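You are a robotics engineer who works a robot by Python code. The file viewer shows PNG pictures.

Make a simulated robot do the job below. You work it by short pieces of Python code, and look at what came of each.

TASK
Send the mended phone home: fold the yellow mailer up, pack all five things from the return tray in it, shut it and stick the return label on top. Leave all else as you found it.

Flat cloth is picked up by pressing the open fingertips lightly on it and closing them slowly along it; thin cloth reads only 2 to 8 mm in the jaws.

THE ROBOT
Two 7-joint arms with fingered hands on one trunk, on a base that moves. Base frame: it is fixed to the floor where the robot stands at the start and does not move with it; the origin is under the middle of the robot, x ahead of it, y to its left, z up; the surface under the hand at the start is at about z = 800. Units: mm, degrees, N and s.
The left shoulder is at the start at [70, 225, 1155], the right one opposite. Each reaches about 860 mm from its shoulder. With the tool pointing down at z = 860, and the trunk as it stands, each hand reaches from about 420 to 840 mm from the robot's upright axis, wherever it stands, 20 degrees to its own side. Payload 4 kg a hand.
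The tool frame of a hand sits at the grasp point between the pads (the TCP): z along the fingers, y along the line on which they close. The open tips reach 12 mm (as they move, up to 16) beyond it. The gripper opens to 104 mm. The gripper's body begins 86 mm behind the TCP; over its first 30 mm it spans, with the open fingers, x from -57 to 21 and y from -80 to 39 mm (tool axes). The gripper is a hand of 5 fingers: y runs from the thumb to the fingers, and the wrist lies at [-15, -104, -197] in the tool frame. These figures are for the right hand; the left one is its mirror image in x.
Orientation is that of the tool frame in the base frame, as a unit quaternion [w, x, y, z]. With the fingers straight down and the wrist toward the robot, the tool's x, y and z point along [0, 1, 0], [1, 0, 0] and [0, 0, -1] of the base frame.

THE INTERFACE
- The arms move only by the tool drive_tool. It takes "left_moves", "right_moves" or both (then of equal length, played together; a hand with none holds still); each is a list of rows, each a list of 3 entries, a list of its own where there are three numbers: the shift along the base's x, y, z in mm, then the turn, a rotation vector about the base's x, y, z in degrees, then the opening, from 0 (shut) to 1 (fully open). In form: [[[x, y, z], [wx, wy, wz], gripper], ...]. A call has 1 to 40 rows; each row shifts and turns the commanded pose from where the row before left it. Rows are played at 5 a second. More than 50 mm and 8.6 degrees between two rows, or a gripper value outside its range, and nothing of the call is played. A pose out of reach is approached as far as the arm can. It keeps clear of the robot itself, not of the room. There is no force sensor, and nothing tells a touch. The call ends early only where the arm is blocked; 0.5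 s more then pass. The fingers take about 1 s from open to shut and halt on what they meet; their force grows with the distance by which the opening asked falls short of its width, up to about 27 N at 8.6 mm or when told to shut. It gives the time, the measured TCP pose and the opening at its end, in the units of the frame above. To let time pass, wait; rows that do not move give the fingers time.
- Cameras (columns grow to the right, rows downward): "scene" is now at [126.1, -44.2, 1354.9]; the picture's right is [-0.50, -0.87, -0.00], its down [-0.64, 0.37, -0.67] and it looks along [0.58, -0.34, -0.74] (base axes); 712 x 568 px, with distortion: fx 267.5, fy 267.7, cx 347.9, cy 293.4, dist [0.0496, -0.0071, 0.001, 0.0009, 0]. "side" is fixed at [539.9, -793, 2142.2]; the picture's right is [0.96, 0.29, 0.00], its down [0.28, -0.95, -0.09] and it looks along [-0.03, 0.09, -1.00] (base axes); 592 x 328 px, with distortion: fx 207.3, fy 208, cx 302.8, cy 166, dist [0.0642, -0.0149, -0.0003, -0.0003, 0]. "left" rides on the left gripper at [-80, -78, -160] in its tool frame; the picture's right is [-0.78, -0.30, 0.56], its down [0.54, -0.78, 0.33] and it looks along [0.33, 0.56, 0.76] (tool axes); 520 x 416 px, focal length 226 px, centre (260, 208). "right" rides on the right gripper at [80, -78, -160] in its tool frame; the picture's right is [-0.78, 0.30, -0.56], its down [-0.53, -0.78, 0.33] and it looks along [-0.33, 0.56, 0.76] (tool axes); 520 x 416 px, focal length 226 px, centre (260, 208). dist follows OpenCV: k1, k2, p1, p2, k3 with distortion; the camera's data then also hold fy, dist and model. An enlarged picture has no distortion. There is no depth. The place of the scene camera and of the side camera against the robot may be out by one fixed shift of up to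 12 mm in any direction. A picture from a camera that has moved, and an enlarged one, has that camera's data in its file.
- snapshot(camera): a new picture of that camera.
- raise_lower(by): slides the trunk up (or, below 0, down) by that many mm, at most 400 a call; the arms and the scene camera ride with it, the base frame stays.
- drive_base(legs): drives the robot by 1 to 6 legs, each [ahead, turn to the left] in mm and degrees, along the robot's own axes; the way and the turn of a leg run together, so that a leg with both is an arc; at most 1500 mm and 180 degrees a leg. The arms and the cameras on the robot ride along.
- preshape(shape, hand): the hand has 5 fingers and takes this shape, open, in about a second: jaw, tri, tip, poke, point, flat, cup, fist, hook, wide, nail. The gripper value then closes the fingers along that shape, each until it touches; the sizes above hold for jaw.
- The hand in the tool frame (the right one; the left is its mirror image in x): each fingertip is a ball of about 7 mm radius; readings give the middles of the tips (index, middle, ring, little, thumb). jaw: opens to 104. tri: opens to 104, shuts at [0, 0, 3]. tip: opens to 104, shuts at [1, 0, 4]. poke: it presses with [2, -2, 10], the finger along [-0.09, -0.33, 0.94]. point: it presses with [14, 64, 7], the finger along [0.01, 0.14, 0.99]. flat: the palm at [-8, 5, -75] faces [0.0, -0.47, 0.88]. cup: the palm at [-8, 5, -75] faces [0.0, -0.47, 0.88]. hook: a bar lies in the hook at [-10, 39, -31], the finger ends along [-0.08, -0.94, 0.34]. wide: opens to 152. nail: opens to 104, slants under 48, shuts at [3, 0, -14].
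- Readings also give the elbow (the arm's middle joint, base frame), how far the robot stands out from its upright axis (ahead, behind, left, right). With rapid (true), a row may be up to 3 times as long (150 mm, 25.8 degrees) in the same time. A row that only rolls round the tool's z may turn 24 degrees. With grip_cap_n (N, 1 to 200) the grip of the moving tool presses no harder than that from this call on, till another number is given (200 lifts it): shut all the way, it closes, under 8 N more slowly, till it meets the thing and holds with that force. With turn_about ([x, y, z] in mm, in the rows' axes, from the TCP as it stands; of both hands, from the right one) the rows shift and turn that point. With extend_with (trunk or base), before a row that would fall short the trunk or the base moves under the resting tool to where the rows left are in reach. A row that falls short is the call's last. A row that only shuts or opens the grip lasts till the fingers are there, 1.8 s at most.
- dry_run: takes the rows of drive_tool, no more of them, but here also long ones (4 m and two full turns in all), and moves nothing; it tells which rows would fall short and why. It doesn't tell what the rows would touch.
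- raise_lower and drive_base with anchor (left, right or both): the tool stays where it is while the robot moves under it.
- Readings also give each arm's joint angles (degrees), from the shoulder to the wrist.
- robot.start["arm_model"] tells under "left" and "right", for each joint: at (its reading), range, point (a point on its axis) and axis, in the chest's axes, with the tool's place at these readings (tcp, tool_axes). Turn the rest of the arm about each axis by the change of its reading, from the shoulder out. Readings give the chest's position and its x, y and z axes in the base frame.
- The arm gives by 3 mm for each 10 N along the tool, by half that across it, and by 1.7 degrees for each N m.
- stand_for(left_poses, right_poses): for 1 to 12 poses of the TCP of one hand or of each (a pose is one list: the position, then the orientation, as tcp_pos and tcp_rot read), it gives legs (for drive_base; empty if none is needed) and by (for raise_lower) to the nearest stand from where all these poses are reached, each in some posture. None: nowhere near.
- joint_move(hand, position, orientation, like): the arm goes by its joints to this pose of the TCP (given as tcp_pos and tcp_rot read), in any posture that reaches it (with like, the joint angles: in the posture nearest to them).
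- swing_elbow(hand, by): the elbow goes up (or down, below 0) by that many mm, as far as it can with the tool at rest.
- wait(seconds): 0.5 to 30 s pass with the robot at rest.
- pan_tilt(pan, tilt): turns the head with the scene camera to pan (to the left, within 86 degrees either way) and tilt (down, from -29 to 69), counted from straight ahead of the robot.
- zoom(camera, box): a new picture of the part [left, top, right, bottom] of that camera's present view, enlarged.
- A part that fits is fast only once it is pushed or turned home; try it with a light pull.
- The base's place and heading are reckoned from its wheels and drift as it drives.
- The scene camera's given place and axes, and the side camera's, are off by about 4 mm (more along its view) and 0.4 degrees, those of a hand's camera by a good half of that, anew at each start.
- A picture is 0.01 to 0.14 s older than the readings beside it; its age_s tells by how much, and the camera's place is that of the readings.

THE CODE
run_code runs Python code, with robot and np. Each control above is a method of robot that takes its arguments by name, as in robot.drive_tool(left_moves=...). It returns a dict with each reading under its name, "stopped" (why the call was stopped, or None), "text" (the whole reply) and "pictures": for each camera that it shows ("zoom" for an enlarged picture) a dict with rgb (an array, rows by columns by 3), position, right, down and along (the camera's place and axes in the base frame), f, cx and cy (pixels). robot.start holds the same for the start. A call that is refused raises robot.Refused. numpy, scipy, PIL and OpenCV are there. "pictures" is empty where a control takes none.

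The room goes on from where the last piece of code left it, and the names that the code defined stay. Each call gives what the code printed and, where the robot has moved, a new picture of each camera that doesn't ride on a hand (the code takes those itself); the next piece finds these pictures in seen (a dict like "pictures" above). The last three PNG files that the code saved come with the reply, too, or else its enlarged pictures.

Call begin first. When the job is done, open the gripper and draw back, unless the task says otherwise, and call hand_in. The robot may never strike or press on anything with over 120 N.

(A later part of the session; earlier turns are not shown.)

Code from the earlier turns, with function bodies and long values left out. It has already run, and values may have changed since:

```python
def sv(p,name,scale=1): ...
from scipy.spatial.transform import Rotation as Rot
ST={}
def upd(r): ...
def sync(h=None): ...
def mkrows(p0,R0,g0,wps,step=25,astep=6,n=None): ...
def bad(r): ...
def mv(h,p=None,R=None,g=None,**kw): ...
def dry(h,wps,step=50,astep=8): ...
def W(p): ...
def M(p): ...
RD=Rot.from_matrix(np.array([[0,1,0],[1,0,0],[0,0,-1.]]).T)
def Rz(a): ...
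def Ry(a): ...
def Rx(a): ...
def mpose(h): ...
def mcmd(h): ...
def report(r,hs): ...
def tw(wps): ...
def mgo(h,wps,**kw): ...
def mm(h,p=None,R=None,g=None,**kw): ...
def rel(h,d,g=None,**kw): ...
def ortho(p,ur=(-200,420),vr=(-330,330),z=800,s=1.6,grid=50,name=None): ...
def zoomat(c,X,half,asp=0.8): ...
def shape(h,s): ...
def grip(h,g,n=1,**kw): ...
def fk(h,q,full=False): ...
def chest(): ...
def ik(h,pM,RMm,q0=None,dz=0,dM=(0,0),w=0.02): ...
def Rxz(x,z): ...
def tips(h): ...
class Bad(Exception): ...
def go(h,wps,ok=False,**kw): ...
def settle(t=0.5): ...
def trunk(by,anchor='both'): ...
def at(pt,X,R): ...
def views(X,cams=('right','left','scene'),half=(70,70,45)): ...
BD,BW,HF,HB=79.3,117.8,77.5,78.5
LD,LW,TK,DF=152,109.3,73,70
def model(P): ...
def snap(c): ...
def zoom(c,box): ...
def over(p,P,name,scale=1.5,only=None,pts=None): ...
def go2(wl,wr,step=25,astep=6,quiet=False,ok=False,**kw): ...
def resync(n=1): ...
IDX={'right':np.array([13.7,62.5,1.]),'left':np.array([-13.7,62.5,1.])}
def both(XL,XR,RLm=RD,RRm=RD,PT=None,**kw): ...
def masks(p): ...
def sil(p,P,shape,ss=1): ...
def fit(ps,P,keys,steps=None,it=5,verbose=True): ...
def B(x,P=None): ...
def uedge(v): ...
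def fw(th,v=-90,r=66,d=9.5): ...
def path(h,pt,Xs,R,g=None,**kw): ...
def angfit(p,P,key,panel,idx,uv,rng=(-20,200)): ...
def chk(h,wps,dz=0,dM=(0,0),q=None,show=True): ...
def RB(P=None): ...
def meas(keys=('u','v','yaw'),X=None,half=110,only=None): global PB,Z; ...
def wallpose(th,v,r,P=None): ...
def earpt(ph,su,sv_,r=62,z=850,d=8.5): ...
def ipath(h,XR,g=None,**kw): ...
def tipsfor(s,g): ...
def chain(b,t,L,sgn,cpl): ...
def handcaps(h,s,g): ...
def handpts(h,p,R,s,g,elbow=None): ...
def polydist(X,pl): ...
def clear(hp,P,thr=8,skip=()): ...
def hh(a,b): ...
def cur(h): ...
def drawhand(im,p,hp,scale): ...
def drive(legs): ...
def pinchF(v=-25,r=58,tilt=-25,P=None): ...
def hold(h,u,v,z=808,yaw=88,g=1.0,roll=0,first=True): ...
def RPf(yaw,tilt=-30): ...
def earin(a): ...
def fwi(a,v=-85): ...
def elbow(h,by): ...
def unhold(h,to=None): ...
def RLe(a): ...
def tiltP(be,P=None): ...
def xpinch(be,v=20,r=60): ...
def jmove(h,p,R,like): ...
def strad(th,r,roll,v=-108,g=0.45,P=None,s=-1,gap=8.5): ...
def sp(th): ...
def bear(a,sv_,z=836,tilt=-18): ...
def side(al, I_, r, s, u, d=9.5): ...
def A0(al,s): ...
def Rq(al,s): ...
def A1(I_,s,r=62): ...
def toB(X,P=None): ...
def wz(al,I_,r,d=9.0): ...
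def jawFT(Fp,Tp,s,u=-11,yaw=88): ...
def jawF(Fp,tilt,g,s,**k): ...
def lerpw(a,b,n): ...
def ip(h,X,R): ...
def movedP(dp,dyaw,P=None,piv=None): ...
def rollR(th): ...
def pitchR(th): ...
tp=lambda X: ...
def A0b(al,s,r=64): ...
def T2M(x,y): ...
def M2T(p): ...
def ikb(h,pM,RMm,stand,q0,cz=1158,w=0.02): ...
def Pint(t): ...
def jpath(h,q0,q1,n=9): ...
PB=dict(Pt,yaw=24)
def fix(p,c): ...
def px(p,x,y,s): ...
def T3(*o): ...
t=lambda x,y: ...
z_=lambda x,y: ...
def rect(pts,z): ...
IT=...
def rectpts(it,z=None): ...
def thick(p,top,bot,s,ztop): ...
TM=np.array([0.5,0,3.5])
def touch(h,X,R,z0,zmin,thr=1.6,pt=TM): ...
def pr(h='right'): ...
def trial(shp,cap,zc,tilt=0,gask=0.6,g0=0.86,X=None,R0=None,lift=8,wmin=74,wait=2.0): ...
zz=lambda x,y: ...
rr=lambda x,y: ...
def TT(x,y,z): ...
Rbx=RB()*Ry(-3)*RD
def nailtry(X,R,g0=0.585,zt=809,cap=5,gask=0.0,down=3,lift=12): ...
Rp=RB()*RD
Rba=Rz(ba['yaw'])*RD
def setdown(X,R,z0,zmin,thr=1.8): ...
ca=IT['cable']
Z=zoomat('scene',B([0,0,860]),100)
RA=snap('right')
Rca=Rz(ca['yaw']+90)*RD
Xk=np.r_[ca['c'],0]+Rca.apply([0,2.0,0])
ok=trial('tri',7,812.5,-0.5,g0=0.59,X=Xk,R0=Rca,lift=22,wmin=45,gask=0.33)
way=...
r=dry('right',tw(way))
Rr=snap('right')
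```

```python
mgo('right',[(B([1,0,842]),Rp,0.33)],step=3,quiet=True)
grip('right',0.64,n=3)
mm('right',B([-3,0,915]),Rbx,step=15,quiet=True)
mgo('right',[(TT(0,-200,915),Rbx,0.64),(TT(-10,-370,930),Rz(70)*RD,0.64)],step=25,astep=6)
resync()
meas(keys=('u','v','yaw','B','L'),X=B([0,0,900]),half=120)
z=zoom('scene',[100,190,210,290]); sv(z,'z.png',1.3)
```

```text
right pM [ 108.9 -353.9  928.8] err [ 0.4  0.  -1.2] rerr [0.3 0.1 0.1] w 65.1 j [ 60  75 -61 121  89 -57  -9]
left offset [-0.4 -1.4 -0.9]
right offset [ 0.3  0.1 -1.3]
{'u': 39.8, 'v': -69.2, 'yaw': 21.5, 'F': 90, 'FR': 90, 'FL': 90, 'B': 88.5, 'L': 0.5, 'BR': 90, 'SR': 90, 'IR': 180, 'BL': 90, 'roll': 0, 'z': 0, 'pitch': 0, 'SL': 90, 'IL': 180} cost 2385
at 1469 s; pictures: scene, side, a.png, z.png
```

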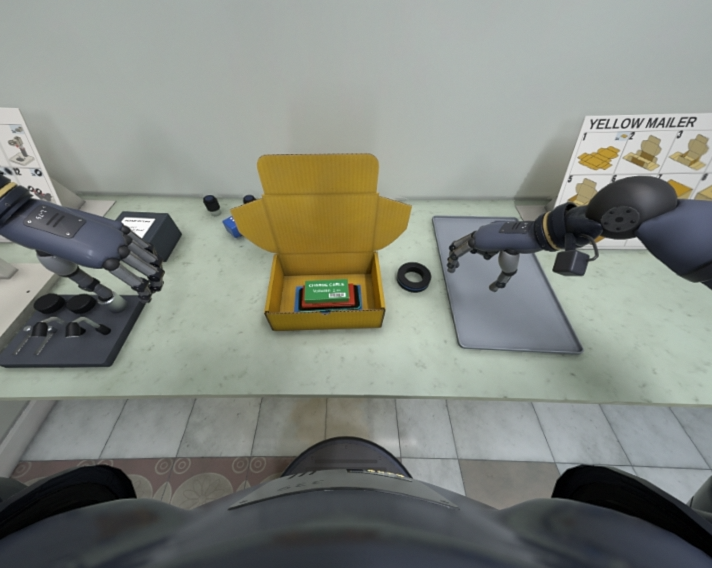

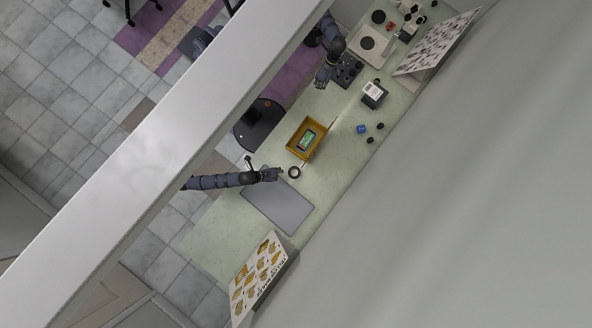

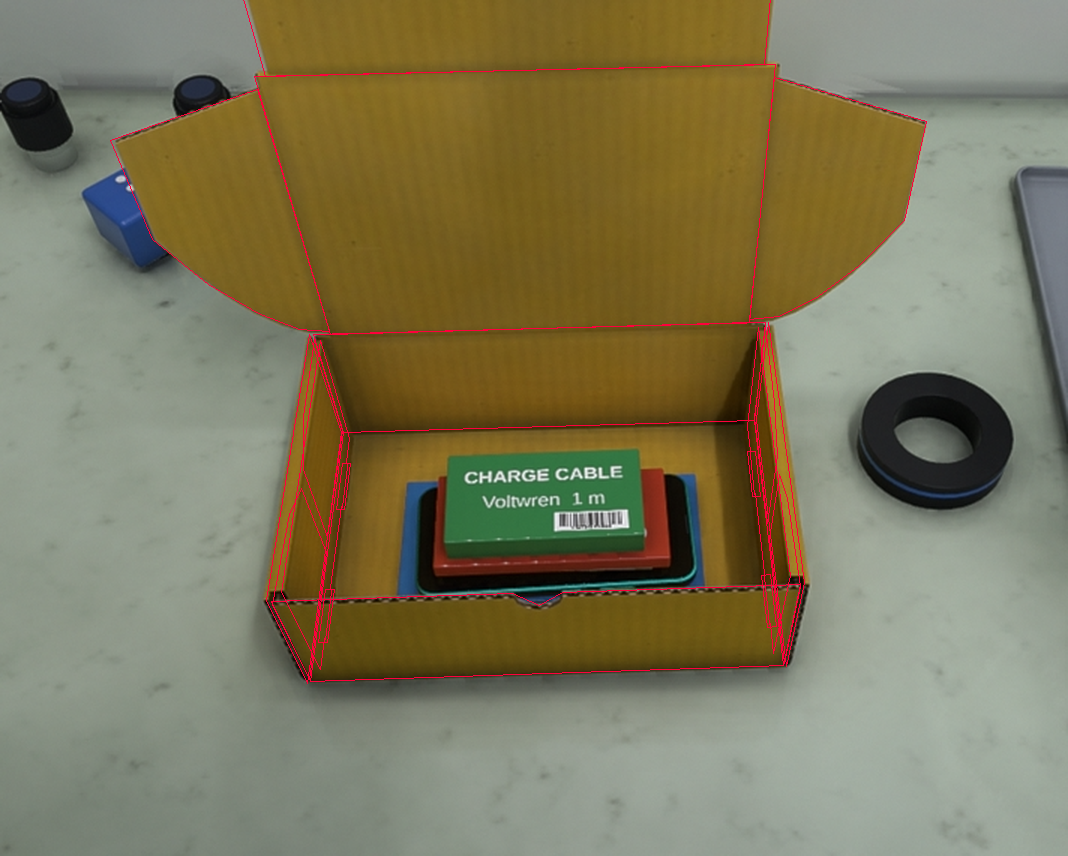

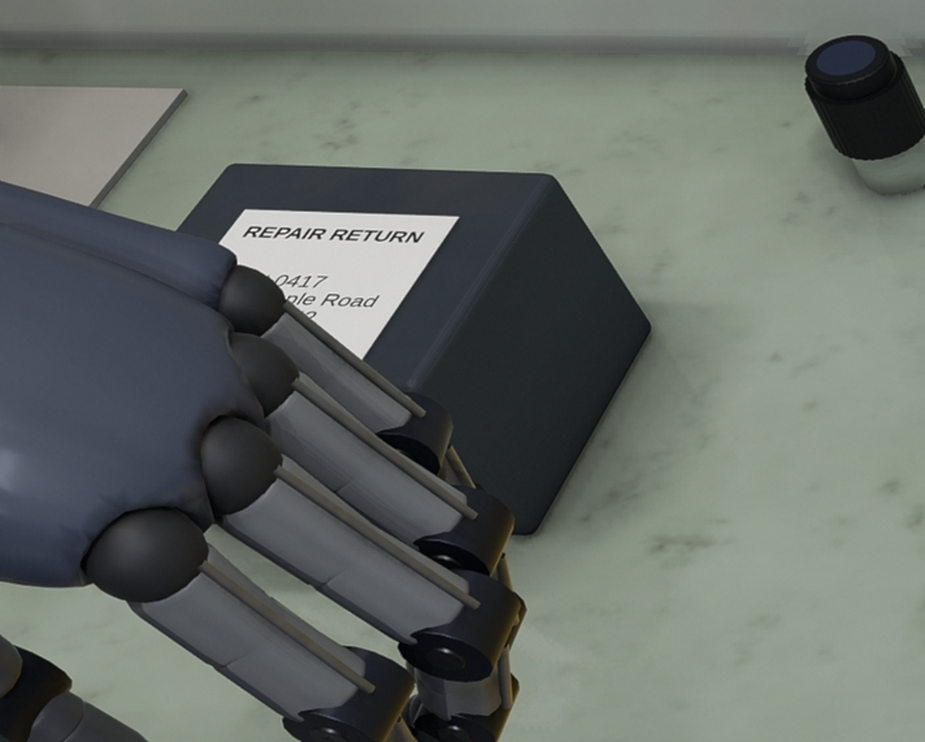

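```python
PB.update(u=39.0,v=-69.0,B=88.7,L=0.2)
def lidpt(y,v,n=0,P=None):
    # point y along the lid from its hinge, lateral v, n outward (outer face side)
    P=P or PB; b=np.radians(P['B']); a=np.radians(P['B']+P.get('L',0))
    return B([BD+HB*np.cos(b)+y*np.cos(a)+n*np.sin(a),v,801+HB*np.sin(b)+y*np.sin(a)-n*np.cos(a)],P)
def dustpt(D,s,x=55,y=92,d=8.5,P=None):
    c,sn=np.cos(np.radians(D)),np.sin(np.radians(D))
    return lidpt(y,s*(LW+x*c+d*sn),-x*sn+d*c,P)
def dust(D,s,tilt=-35): return dustpt(D,s),RPf(-s*np.interp(D,[0,60,120],[92,86,74]),tilt)
def tuckhold(s,dn=30,r=20,v=70,out=0,g=0.0):
    # s=-1: right hand from the right
    zt=np.array([0,-s*np.cos(np.radians(dn)),-np.sin(np.radians(dn))]); y=np.array([1.,0,0]); x=np.cross(y,zt)
    R=RB()*Rot.from_matrix(np.c_[x,y,zt]); return lidpt(LD+r,s*v)-R.apply([0,0,out]),R,g
for s,hold_,push in((-1,'right','left'),(1,'left','right')):
    w=tuckhold(s,g=0.05); P0=dict(PB,DL=93) if s==1 else PB
    print(hold_,clear(handpts(hold_,w[0],w[1],'jaw',0.05),P0,8))
    w2=tuckhold(s,g=0.5); print(clear(handpts(hold_,w2[0],w2[1],'jaw',0.5),P0,8))
    chk(hold_,[tuckhold(s,out=90),w],q=[45,45,-50,100,90,-50,-30])
    H=handpts(hold_,w[0],w[1],'jaw',0.05)
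    wp=[]
    for D in(-15,0,30,60,90,118):
        X,R=dust(D,-s); p=at(IDX[push],X,R); wp.append((p,R)); hp=handpts(push,p,R,'point',1.0)
        print(D,clear(hp,dict(P0,**{'DL' if s==-1 else 'DR':max(D,0)}),8),hh(hp,H)[0])
    chk(push,wp,q=[55,50,-60,90,110,-60,-60])
```

```text
right [(2, 'T', 'index'), (2, 'T', 'middle'), (2, 'T', 'thumb'), (3, 'L', 'ring'), (4, 'L', 'middle'), (4, 'T', 'ring'), (5, 'L', 'little'), (6, 'DR', 'little'), (6, 'DR', 'littleM'), (7, 'L', 'littleM'), (7, 'T', 'indexM')]
[]
right [ 172. -176. 1096.] [ 55  47 -36 107  81 -55  64] 0.0 elbow [   2. -613. 1029.] wrist [ 140. -380. 1182.]
right [ 143. -103. 1051.] [ 52  37 -42 109  65 -52  73] 0.0 elbow [   9. -564.  995.] wrist [ 111. -307. 1137.]
-15 [] 225
0 [(1, 'DL', 'index'), (1, 'DL', 'indexM')] 229
30 [(1, 'DL', 'index'), (6, 'DL', 'indexM')] 227
60 [(1, 'DL', 'index')] 213
90 [(1, 'DL', 'index')] 191
118 [(0, 'DL', 'index')] 167
left [ 74. 172. 936.] [ 61  41 -46  49 131 -92 -88] 0.0 elbow [-262.  238. 1036.] wrist [  22.  364. 1038.]
left [ 60. 171. 936.] [ 58  44 -45  54 132 -90 -87] 0.0 elbow [-280.  246. 1032.] wrist [   8.  363. 1038.]
left [ 31. 157. 937.] [ 51  52 -43  69 135 -82 -83] 0.0 elbow [-329.  261. 1025.] wrist [ -31.  346. 1039.]
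left [ 13. 132. 937.] [ 45  57 -42  82 136 -73 -80] 0.0 elbow [-365.  269. 1025.] wrist [ -59.  318. 1039.]
left [  6. 102. 937.] [ 40  62 -41  94 136 -59 -75] 0.0 elbow [-395.  274. 1030.] wrist [ -84.  279. 1039.]
left [ 14.  76. 937.] [ 38  63 -43 101 132 -48 -69] 0.0 elbow [-403.  276. 1032.] wrist [ -94.  244. 1039.]
left [(2, 'T', 'index'), (2, 'T', 'middle'), (2, 'T', 'thumb'), (3, 'L', 'ring'), (4, 'L', 'middle'), (4, 'T', 'ring'), (5, 'L', 'little'), (6, 'DL', 'little'), (7, 'DL', 'littleM'), (7, 'L', 'littleM'), (7, 'T', 'indexM')]
[]
left [  63.  100. 1096.] [ 54  65 -39 108  96 -46  56] 0.0 elbow [-384.  287. 1072.] wrist [ -99.  227. 1182.]
left [  92.   27. 1051.] [ 52  55 -44 112  76 -43  70] 0.0 elbow [-342.  270. 1038.] wrist [ -71.  155. 1137.]
-15 [] 225
0 [(1, 'DR', 'index'), (1, 'DR', 'indexM')] 229
30 [(1, 'DR', 'index'), (6, 'DR', 'indexM')] 227
60 [(1, 'DR', 'index')] 213
90 [(1, 'DR', 'index')] 191
118 [(0, 'DR', 'index')] 167
right [ 229. -222.  936.] [ 63  32 -49  49 128 -88 -86] 0.0 elbow [  38. -524. 1031.] wrist [ 322. -398. 1038.]
right [ 217. -231.  936.] [ 61  35 -48  55 129 -86 -84] 0.0 elbow [  31. -542. 1026.] wrist [ 310. -407. 1038.]
right [ 187. -240.  937.] [ 55  42 -47  70 130 -78 -79] 0.0 elbow [   9. -586. 1013.] wrist [ 271. -421. 1038.]
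right [ 157. -234.  937.] [ 50  47 -46  82 130 -69 -74] 0.0 elbow [  -9. -614. 1008.] wrist [ 231. -419. 1039.]
right [ 132. -216.  937.] [ 46  51 -47  94 126 -56 -67] 0.0 elbow [ -24. -635. 1006.] wrist [ 186. -408. 1039.]
right [ 119. -193.  937.] [ 46  51 -49 101 121 -46 -59] 0.0 elbow [ -27. -639. 1006.] wrist [ 155. -389. 1039.]
at 1469 s; pictures: none, as the robot has not moved
```

```python
shape('right','jaw')
w=tuckhold(-1,out=120,g=0.5)
way=[(B([10,-300,1080]),RPf(85,-30),0.5),(B([60,-240,1120]),w[1],0.5),w]
r=dry('right',tw(way+[tuckhold(-1,g=0.5)]))
mgo('right',way,step=25,astep=6,grip_cap_n=200)
upd(robot.wait(seconds=0.5)); sync('right')
mgo('right',[tuckhold(-1,g=0.4)],step=15)
# left
shape('left','point')
X,R=dust(-18,1)
wayl=[(at(IDX['left'],X+RB().apply([-110,110,10]),R),R,1.0),(at(IDX['left'],X+RB().apply([0,70,0]),R),R,1.0),(at(IDX['left'],X,R),R,1.0)]
r=dry('left',tw(wayl))
if 'every row is in reach' in r['text']: mgo('left',wayl,step=20)
Z=zoomat('scene',B([60,0,980]),130); over(Z,PB,'z.png',1.3)
Rr=snap('right'); over(Rr,PB,'r.png',1.5)
Ll=snap('left'); over(Ll,PB,'l.png',1.5)
```

```text
every row is in reach
right fingertips at the last pose, as now bent (base frame): [[601.0, -613.0, 1056.0], [598.0, -620.0, 1041.0], [591.0, -628.0, 1027.0], [578.0, -648.0, 1022.0], [488.0, -579.0, 1051.0]]
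right pM [ 181.4 -199.2 1113.6] err [0.2 0.8 2.2] rerr [ 0.  -0.1  0.1] w 51.8 j [ 86  62 -76 105 103 -35  58]
right pM [ 144.  -103.8 1050. ] err [ 0.9 -0.6 -1.4] rerr [ 0.  -0.1  0.1] w 41.9 j [ 81  49 -81 109  70 -29  87]
every row is in reach
left fingertips at the last pose, as now bent (base frame): [[638.0, -390.0, 978.0], [692.0, -314.0, 975.0], [708.0, -314.0, 978.0], [720.0, -317.0, 980.0], [649.0, -349.0, 978.0]]
left pM [ 75.7 174.2 937.6] err [-1.2  2.4  1.6] rerr [-0.2 -0.1 -0.2] w 0.0 j [ 68  44 -63  48 143 -89 -93]
at 1485 s; pictures: scene, side, z.png, r.png, l.png
```

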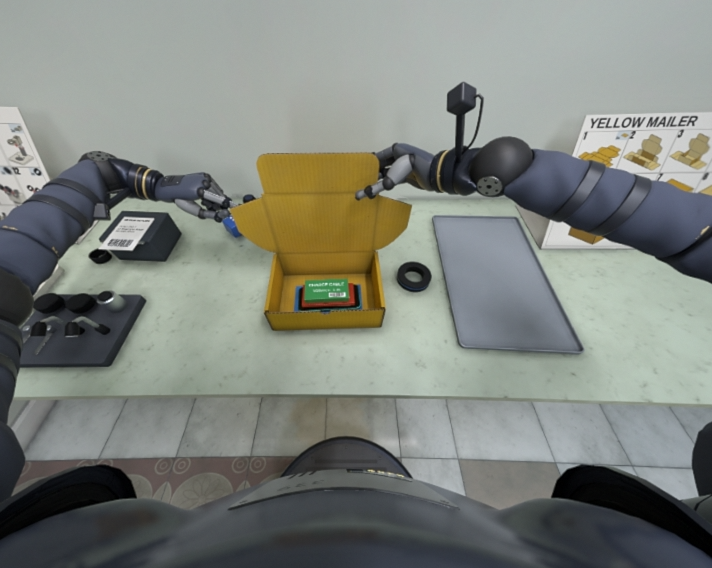

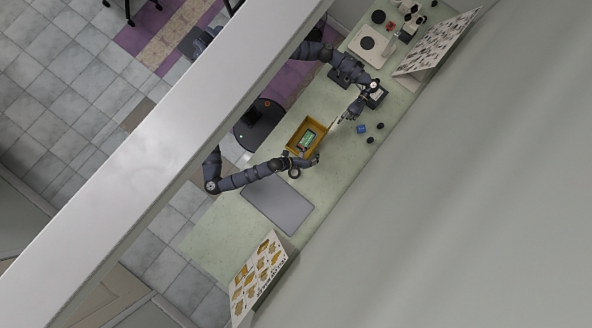

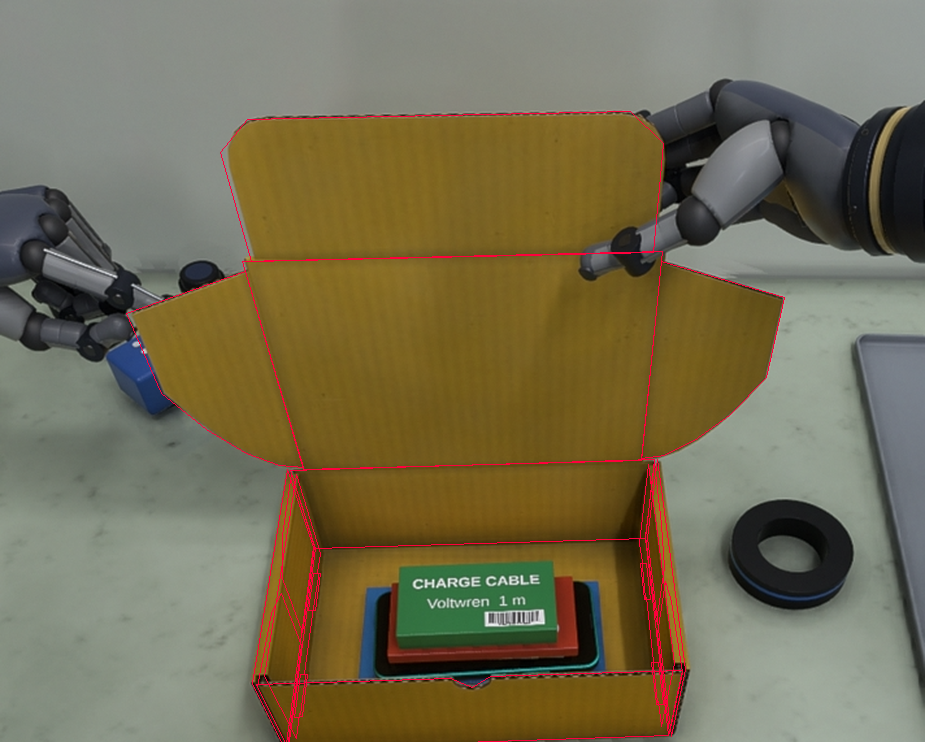

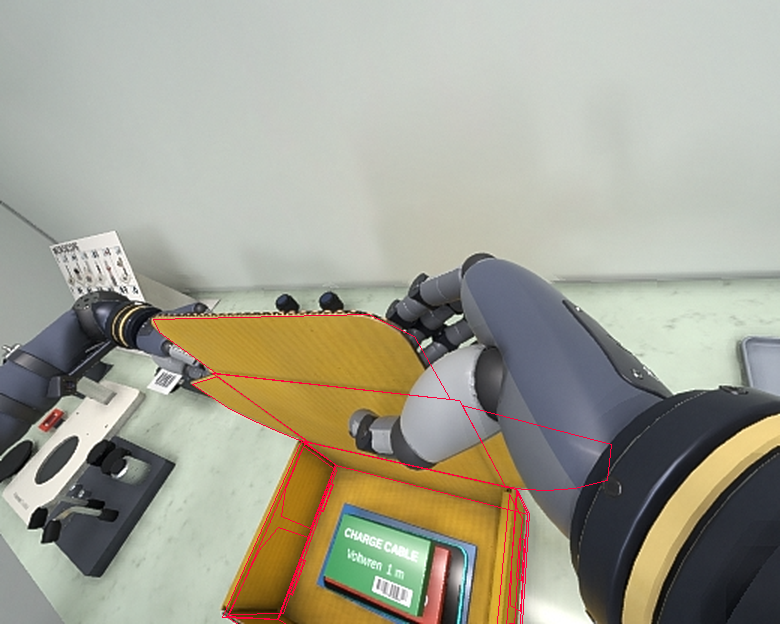

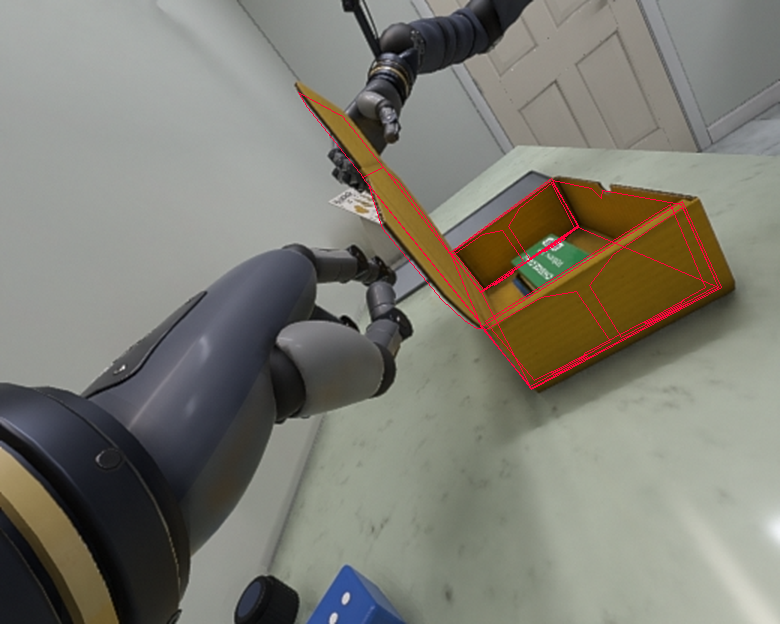

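```python
p,R,_=tuckhold(-1); p=p+RB().apply([3,0,0])
mgo('right',[(p,R,0.25),(p,R,0.12),(p,R,0.0)],grip_cap_n=12,quiet=True); upd(robot.wait(seconds=0.7)); pr()
ipath('left',[dust(D,1) for D in range(-10,71,10)],step=5,astep=2)
P=dict(PB,DL=70)
Z=zoomat('scene',B([60,0,960]),130); over(Z,P,'z.png',1.3,only=['L','DL','T','F','B'])
Rr=snap('right'); over(Rr,P,'r.png',1.5,only=['L','DL','T','F','B'])
Ll=snap('left'); over(Ll,P,'l.png',1.5,only=['L','DL','T','F','B'])
```

```text
w 0.1 err [ 1.3 -0.5  0.1] tips [[149.2, -94.6, 1054.8], [139.2, -103.6, 1049.7]]
left pM [  8.3 124.8 939.8] err [-0.9  2.5  2.4] rerr [-0.3  0.2 -0.2] w 0.0 j [ 56  64 -61  86 148 -64 -85]
at 1493 s; pictures: scene, side, z.png, r.png, l.png
```

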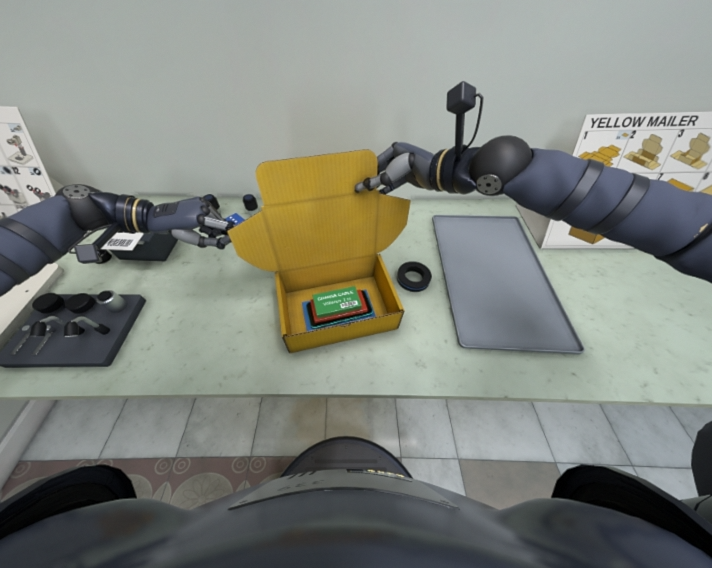

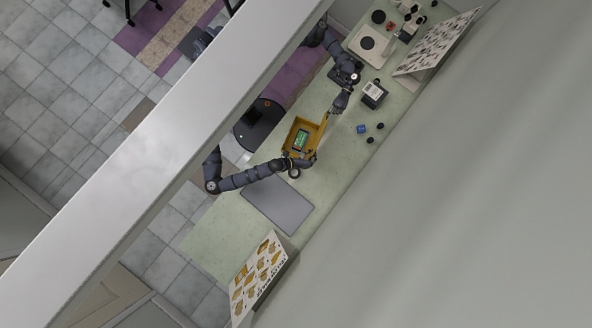

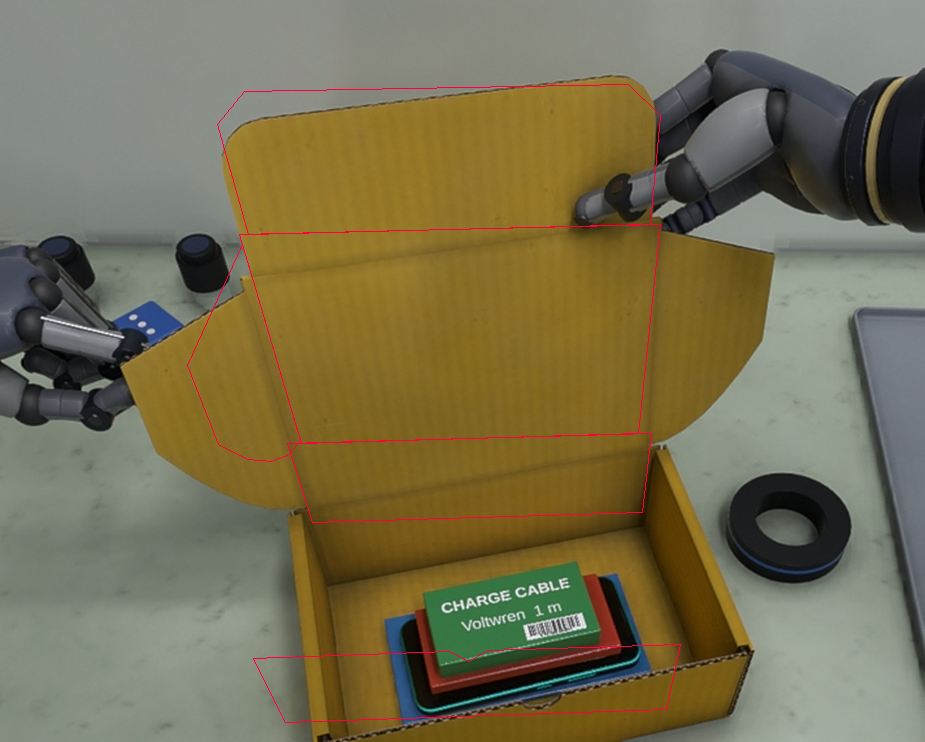

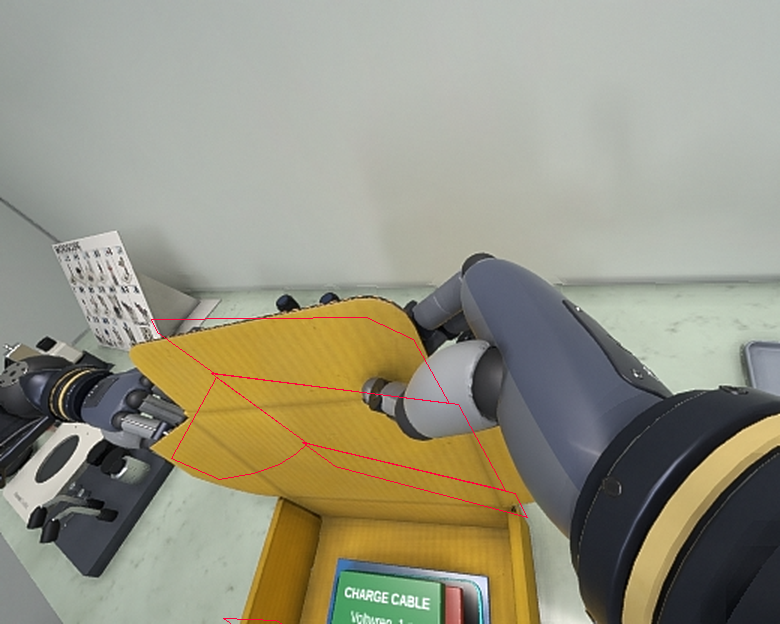

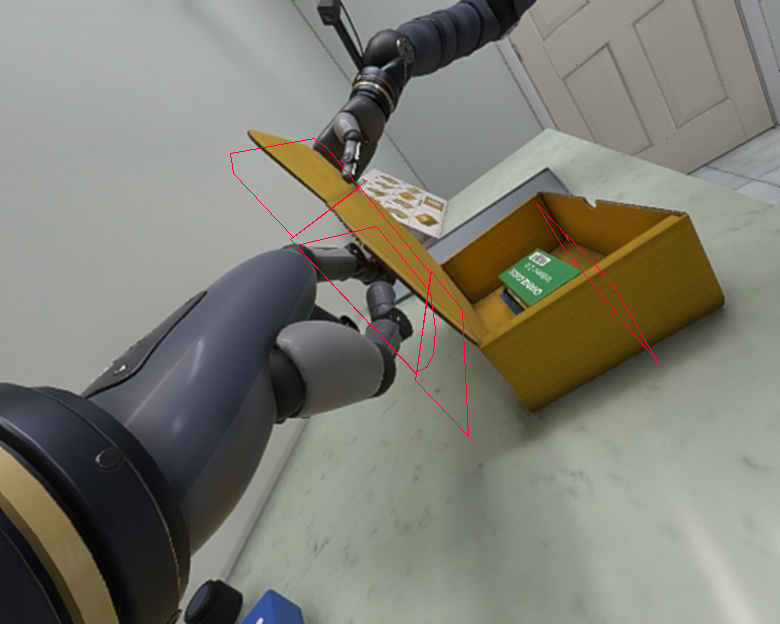

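```python
X,R=dust(55,1)
ipath('left',[(X+RB().apply([12,25,0]),R),(X+RB().apply([5,90,10]),R),(X+RB().apply([-20,140,30]),R)],step=12)
upd(robot.wait(seconds=0.5)); sync('left')
Z=zoomat('scene',B([30,0,930]),140); Ll=snap('left'); Rr=snap('right')
P=fit([Z,Ll],dict(PB,u=17,v=-82,yaw=30,L=-3,DL=8,T=0),['u','v','yaw','L','DL','T'])
over(Z,P,'z.png',1.3); over(Ll,P,'l.png',1.5); over(Rr,P,'r.png',1.5)
```

```text
left pM [-55.4 262.  970.7] err [-0.7  2.2  3.5] rerr [-0.2 -0.3  0.1] w 95.9 j [ 58  68 -57  64 151 -91 -92]
{'u': 21.0, 'v': -91.2, 'yaw': 28.9, 'F': 90, 'FR': 90, 'FL': 90, 'B': 88.7, 'L': -3.5, 'BR': 90, 'SR': 90, 'IR': 180, 'BL': 90, 'roll': 0, 'z': 0, 'pitch': 0, 'SL': 90, 'IL': 180, 'DL': -3.5, 'T': -18.0} cost 4100
at 1497 s; pictures: scene, side, z.png, l.png, r.png
```

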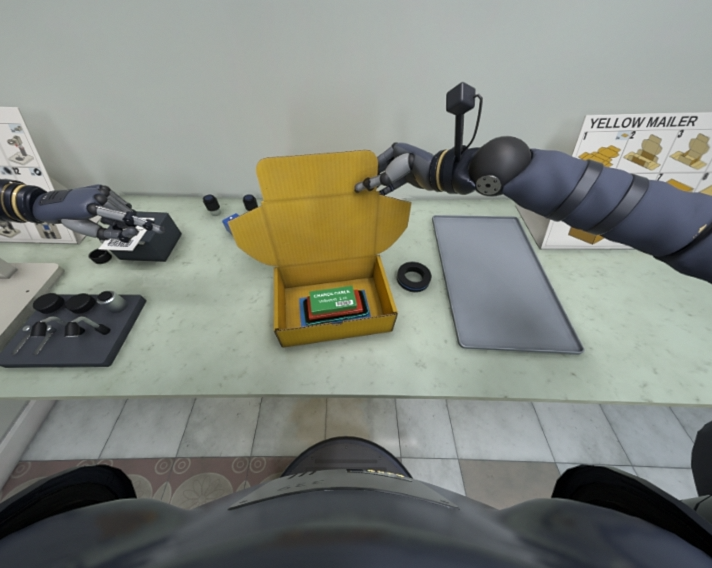

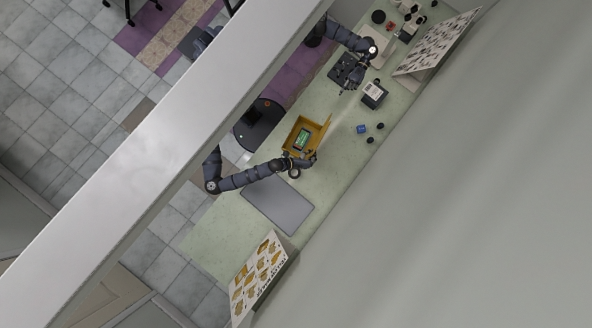

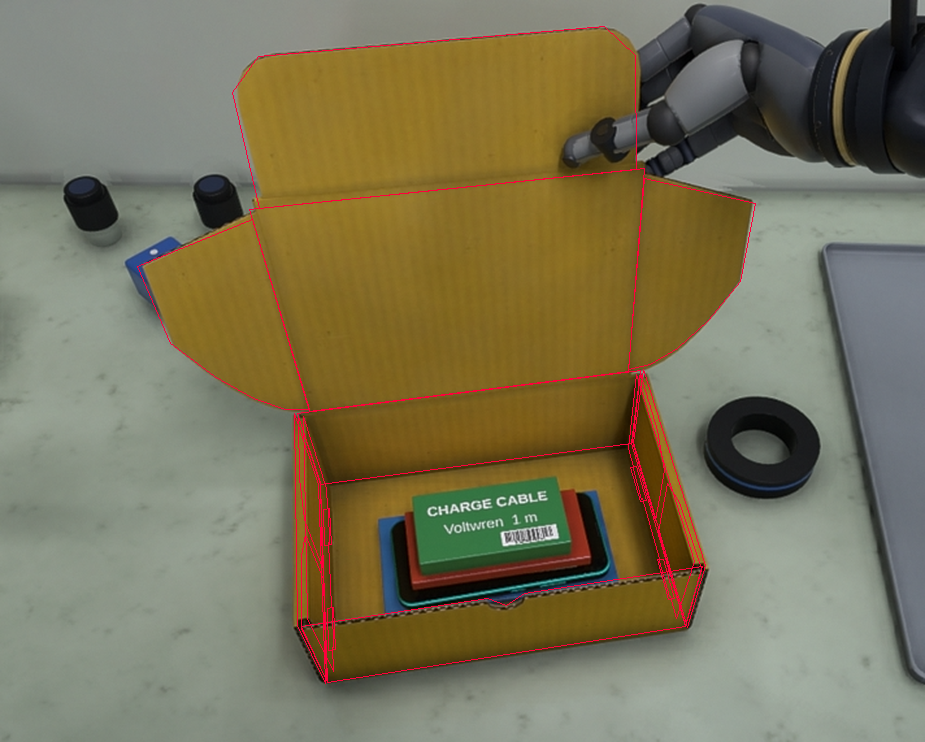

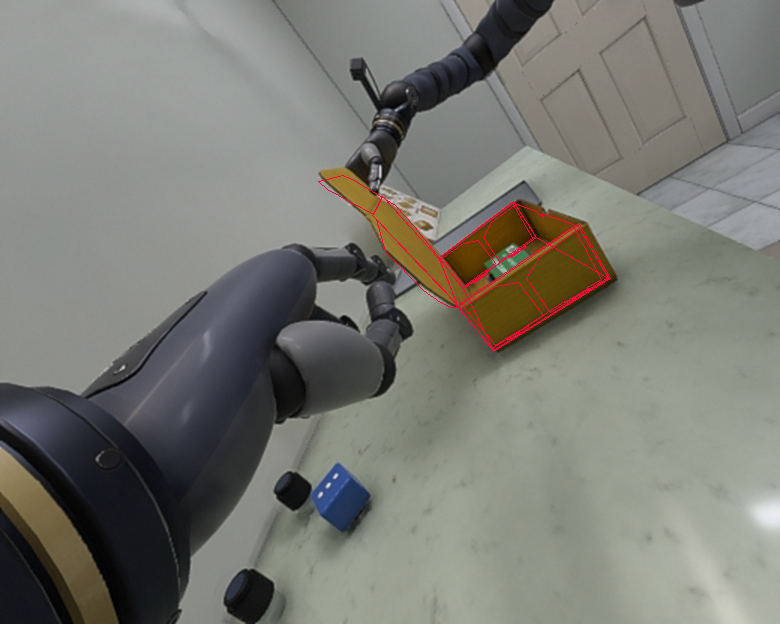

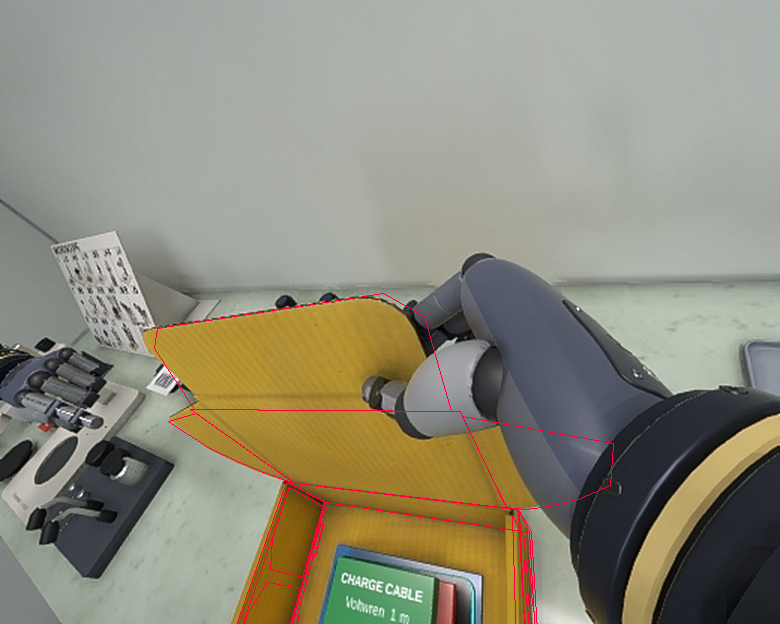

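```python
import inspect
print(P); print(PB)
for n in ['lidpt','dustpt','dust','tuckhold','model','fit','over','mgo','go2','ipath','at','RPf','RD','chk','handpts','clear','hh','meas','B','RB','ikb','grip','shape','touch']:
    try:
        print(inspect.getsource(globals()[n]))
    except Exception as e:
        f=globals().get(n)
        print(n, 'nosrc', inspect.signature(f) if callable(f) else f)
ps=snap('scene'); pd=snap('side'); pl=snap('left'); prr=snap('right')
sv(ps,'a.png',1.5); sv(pl,'b.png',1.5); sv(prr,'c.png',1.5)
```

```text
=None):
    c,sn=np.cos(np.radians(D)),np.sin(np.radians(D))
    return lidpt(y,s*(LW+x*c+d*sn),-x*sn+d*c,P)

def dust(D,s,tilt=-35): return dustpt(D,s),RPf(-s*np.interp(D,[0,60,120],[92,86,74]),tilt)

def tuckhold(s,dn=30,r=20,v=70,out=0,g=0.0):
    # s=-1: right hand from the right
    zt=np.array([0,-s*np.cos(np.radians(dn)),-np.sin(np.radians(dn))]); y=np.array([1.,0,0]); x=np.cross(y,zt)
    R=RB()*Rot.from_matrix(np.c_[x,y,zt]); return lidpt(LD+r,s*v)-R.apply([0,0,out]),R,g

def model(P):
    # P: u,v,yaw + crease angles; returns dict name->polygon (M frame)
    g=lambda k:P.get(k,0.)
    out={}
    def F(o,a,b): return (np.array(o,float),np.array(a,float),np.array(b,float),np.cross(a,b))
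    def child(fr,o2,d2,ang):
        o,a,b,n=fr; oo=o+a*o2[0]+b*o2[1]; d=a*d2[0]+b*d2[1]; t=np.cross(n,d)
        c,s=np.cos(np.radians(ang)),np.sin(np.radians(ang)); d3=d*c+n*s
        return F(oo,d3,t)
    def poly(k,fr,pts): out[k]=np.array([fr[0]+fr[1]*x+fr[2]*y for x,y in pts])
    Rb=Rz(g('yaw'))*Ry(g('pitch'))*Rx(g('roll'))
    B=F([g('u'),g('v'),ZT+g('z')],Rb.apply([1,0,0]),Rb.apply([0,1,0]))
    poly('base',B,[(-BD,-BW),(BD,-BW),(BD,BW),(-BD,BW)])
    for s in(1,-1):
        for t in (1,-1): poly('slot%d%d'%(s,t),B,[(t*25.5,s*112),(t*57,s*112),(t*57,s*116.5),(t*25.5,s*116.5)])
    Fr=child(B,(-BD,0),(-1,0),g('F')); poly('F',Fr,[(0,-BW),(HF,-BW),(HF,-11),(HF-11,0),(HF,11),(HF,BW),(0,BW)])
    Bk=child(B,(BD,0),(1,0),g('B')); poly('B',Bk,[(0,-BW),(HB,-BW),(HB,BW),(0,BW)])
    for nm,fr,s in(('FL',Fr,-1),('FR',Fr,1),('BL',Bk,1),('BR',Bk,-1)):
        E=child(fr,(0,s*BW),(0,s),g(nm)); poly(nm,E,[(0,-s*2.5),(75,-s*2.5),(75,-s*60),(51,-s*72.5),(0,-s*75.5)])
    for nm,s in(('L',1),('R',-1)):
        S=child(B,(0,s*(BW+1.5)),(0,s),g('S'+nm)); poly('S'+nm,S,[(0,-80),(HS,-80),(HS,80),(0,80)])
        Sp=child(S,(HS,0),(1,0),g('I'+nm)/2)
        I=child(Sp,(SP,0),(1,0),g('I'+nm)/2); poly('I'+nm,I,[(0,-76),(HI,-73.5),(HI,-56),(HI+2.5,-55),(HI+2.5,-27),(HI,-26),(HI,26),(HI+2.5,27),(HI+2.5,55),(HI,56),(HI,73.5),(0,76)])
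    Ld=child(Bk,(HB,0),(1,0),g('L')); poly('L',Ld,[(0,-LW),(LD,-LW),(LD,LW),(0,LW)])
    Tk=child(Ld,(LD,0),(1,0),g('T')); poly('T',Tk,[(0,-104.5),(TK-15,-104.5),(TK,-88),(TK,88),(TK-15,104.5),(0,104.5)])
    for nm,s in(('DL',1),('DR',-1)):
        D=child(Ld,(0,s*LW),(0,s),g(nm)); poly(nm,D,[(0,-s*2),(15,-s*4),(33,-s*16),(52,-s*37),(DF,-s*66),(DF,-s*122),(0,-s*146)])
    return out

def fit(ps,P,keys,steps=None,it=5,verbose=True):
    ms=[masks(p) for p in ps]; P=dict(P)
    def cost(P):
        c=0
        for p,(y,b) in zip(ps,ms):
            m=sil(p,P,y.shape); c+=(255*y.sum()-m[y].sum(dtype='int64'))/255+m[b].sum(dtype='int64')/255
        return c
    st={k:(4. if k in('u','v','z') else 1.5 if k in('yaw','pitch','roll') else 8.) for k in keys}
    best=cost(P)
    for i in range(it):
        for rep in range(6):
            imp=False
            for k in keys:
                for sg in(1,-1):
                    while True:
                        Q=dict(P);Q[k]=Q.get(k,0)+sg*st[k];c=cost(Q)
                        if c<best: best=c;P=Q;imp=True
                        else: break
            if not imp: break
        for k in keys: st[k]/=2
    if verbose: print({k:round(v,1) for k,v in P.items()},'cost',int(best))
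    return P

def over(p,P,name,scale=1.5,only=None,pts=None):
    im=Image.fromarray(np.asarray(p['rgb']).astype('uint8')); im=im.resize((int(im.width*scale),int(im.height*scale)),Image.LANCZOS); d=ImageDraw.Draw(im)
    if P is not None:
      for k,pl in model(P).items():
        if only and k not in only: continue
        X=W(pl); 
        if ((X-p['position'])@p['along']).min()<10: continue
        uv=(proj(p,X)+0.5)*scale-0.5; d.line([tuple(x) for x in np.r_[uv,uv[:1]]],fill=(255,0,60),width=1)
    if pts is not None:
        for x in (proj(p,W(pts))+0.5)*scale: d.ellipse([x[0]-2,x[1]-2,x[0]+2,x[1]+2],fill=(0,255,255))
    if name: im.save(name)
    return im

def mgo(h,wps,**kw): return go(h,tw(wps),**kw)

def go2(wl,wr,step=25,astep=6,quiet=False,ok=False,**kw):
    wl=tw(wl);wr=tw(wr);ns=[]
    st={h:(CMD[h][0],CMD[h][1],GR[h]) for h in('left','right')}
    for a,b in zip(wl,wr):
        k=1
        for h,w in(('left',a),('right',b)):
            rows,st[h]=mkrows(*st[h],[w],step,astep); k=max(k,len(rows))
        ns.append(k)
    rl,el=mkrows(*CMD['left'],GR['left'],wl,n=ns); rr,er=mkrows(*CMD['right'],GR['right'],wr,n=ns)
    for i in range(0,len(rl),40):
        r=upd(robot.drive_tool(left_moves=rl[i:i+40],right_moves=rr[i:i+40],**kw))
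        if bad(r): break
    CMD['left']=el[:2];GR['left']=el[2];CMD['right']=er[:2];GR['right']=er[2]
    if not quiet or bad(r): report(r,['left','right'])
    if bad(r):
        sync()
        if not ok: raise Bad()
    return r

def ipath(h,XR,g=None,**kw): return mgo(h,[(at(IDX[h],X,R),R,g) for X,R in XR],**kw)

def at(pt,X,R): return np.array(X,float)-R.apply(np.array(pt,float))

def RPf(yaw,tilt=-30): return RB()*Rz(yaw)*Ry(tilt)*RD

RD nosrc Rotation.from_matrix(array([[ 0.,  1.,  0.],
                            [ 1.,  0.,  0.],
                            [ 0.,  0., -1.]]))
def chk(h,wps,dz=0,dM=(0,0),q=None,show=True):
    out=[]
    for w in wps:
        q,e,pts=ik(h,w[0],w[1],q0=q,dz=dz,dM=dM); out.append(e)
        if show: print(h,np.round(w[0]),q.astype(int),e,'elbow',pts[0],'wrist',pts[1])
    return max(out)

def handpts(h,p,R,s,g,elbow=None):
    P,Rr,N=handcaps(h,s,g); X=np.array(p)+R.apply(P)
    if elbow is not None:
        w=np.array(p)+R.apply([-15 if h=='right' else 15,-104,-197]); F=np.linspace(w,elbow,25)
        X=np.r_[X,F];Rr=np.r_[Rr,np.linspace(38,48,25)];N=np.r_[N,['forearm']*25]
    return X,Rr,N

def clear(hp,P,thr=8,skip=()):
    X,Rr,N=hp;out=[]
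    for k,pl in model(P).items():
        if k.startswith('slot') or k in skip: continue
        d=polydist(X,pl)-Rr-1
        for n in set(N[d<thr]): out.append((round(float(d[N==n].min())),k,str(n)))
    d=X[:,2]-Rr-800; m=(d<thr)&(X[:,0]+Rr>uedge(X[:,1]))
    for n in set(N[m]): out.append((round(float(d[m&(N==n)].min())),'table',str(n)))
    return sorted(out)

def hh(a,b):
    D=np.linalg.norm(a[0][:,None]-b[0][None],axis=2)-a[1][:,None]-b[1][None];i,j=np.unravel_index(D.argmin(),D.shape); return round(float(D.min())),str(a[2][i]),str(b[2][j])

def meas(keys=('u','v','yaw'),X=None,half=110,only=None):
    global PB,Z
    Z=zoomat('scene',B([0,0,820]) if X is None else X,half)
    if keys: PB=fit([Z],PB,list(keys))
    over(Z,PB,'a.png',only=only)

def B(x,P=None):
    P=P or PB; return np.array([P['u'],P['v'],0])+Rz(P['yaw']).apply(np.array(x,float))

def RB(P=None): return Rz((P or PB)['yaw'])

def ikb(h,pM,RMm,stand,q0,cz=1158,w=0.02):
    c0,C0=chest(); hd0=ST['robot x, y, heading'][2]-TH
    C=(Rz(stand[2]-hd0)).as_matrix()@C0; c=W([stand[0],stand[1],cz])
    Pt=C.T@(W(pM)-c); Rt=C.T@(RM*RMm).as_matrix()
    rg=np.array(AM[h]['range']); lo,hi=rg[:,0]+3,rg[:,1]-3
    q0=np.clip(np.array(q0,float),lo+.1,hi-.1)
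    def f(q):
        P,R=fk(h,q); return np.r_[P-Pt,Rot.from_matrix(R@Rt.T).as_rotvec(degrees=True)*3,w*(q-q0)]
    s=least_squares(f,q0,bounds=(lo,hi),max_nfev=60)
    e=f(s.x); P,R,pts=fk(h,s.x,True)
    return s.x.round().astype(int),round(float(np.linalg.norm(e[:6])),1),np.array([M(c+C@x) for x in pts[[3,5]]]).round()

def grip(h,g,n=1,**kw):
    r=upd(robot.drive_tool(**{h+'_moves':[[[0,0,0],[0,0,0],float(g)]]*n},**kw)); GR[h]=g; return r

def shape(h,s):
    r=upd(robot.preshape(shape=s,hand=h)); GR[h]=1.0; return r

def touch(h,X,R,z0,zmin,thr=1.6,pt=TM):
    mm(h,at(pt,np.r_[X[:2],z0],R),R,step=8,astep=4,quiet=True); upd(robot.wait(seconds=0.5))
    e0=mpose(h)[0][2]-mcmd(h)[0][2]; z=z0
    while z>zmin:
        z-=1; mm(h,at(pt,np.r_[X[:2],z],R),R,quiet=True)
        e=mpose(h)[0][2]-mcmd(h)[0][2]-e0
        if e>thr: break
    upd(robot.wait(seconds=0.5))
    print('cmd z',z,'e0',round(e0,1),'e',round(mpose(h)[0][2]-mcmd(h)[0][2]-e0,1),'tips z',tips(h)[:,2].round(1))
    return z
at 1497 s; pictures: a.png, b.png, c.png
```

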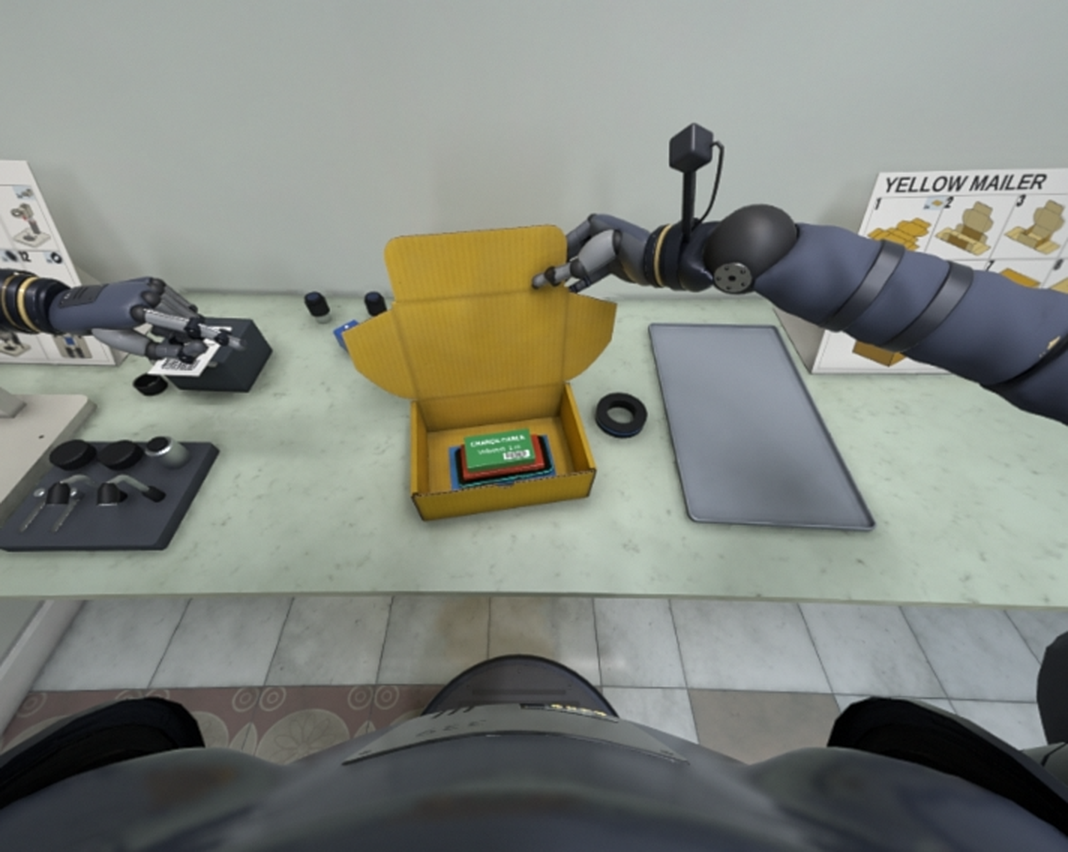

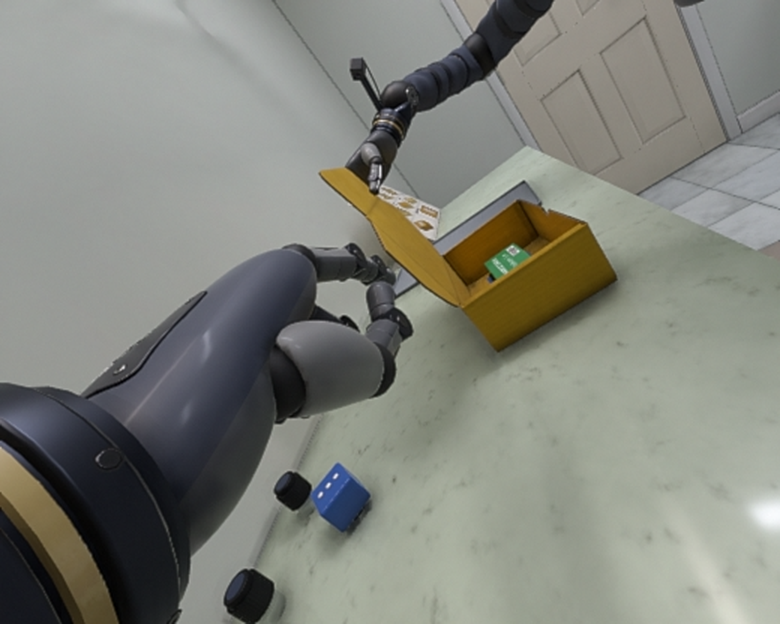

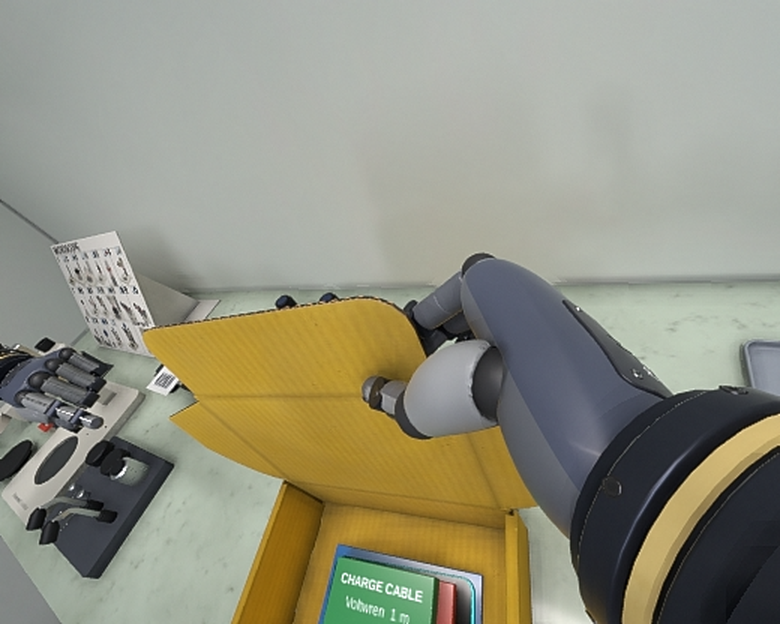

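```python
Z=zoomat('scene',B([20,0,930],P),210)
Q=fit([Z,pl,prr],P,['u','v','yaw','L','T','DL','DR'])
over(Z,Q,'a.png',1.3); over(pl,Q,'b.png'); over(prr,Q,'c.png')
pr('left');pr('right'); print(tips('right').round(), tips('left').round())
```

```text
{'u': 18.5, 'v': -90.2, 'yaw': 28.1, 'F': 90, 'FR': 90, 'FL': 90, 'B': 88.7, 'L': -3.5, 'BR': 90, 'SR': 90, 'IR': 180, 'BL': 90, 'roll': 0, 'z': 0, 'pitch': 0, 'SL': 90, 'IL': 180, 'DL': -4.0, 'T': -18.0, 'DR': -4.5} cost 6174
w 95.9 err [0. 0. 0.] tips [[-45.9, 209.7, 1007.0], [-67.6, 245.9, 1009.9]]
w 0.1 err [ 1.1 -0.6 -0.2] tips [[149.6, -95.1, 1053.6], [138.5, -103.0, 1049.0]]
[[ 150.  -95. 1054.]
 [ 153. -103. 1039.]
 [ 155. -114. 1026.]
 [ 162. -130. 1020.]
 [ 139. -103. 1049.]] [[ -46.  210. 1007.]
 [ -63.  301. 1014.]
 [ -52.  313. 1017.]
 [ -42.  320. 1020.]
 [ -68.  246. 1010.]]
at 1497 s; pictures: a.png, b.png, c.png
```

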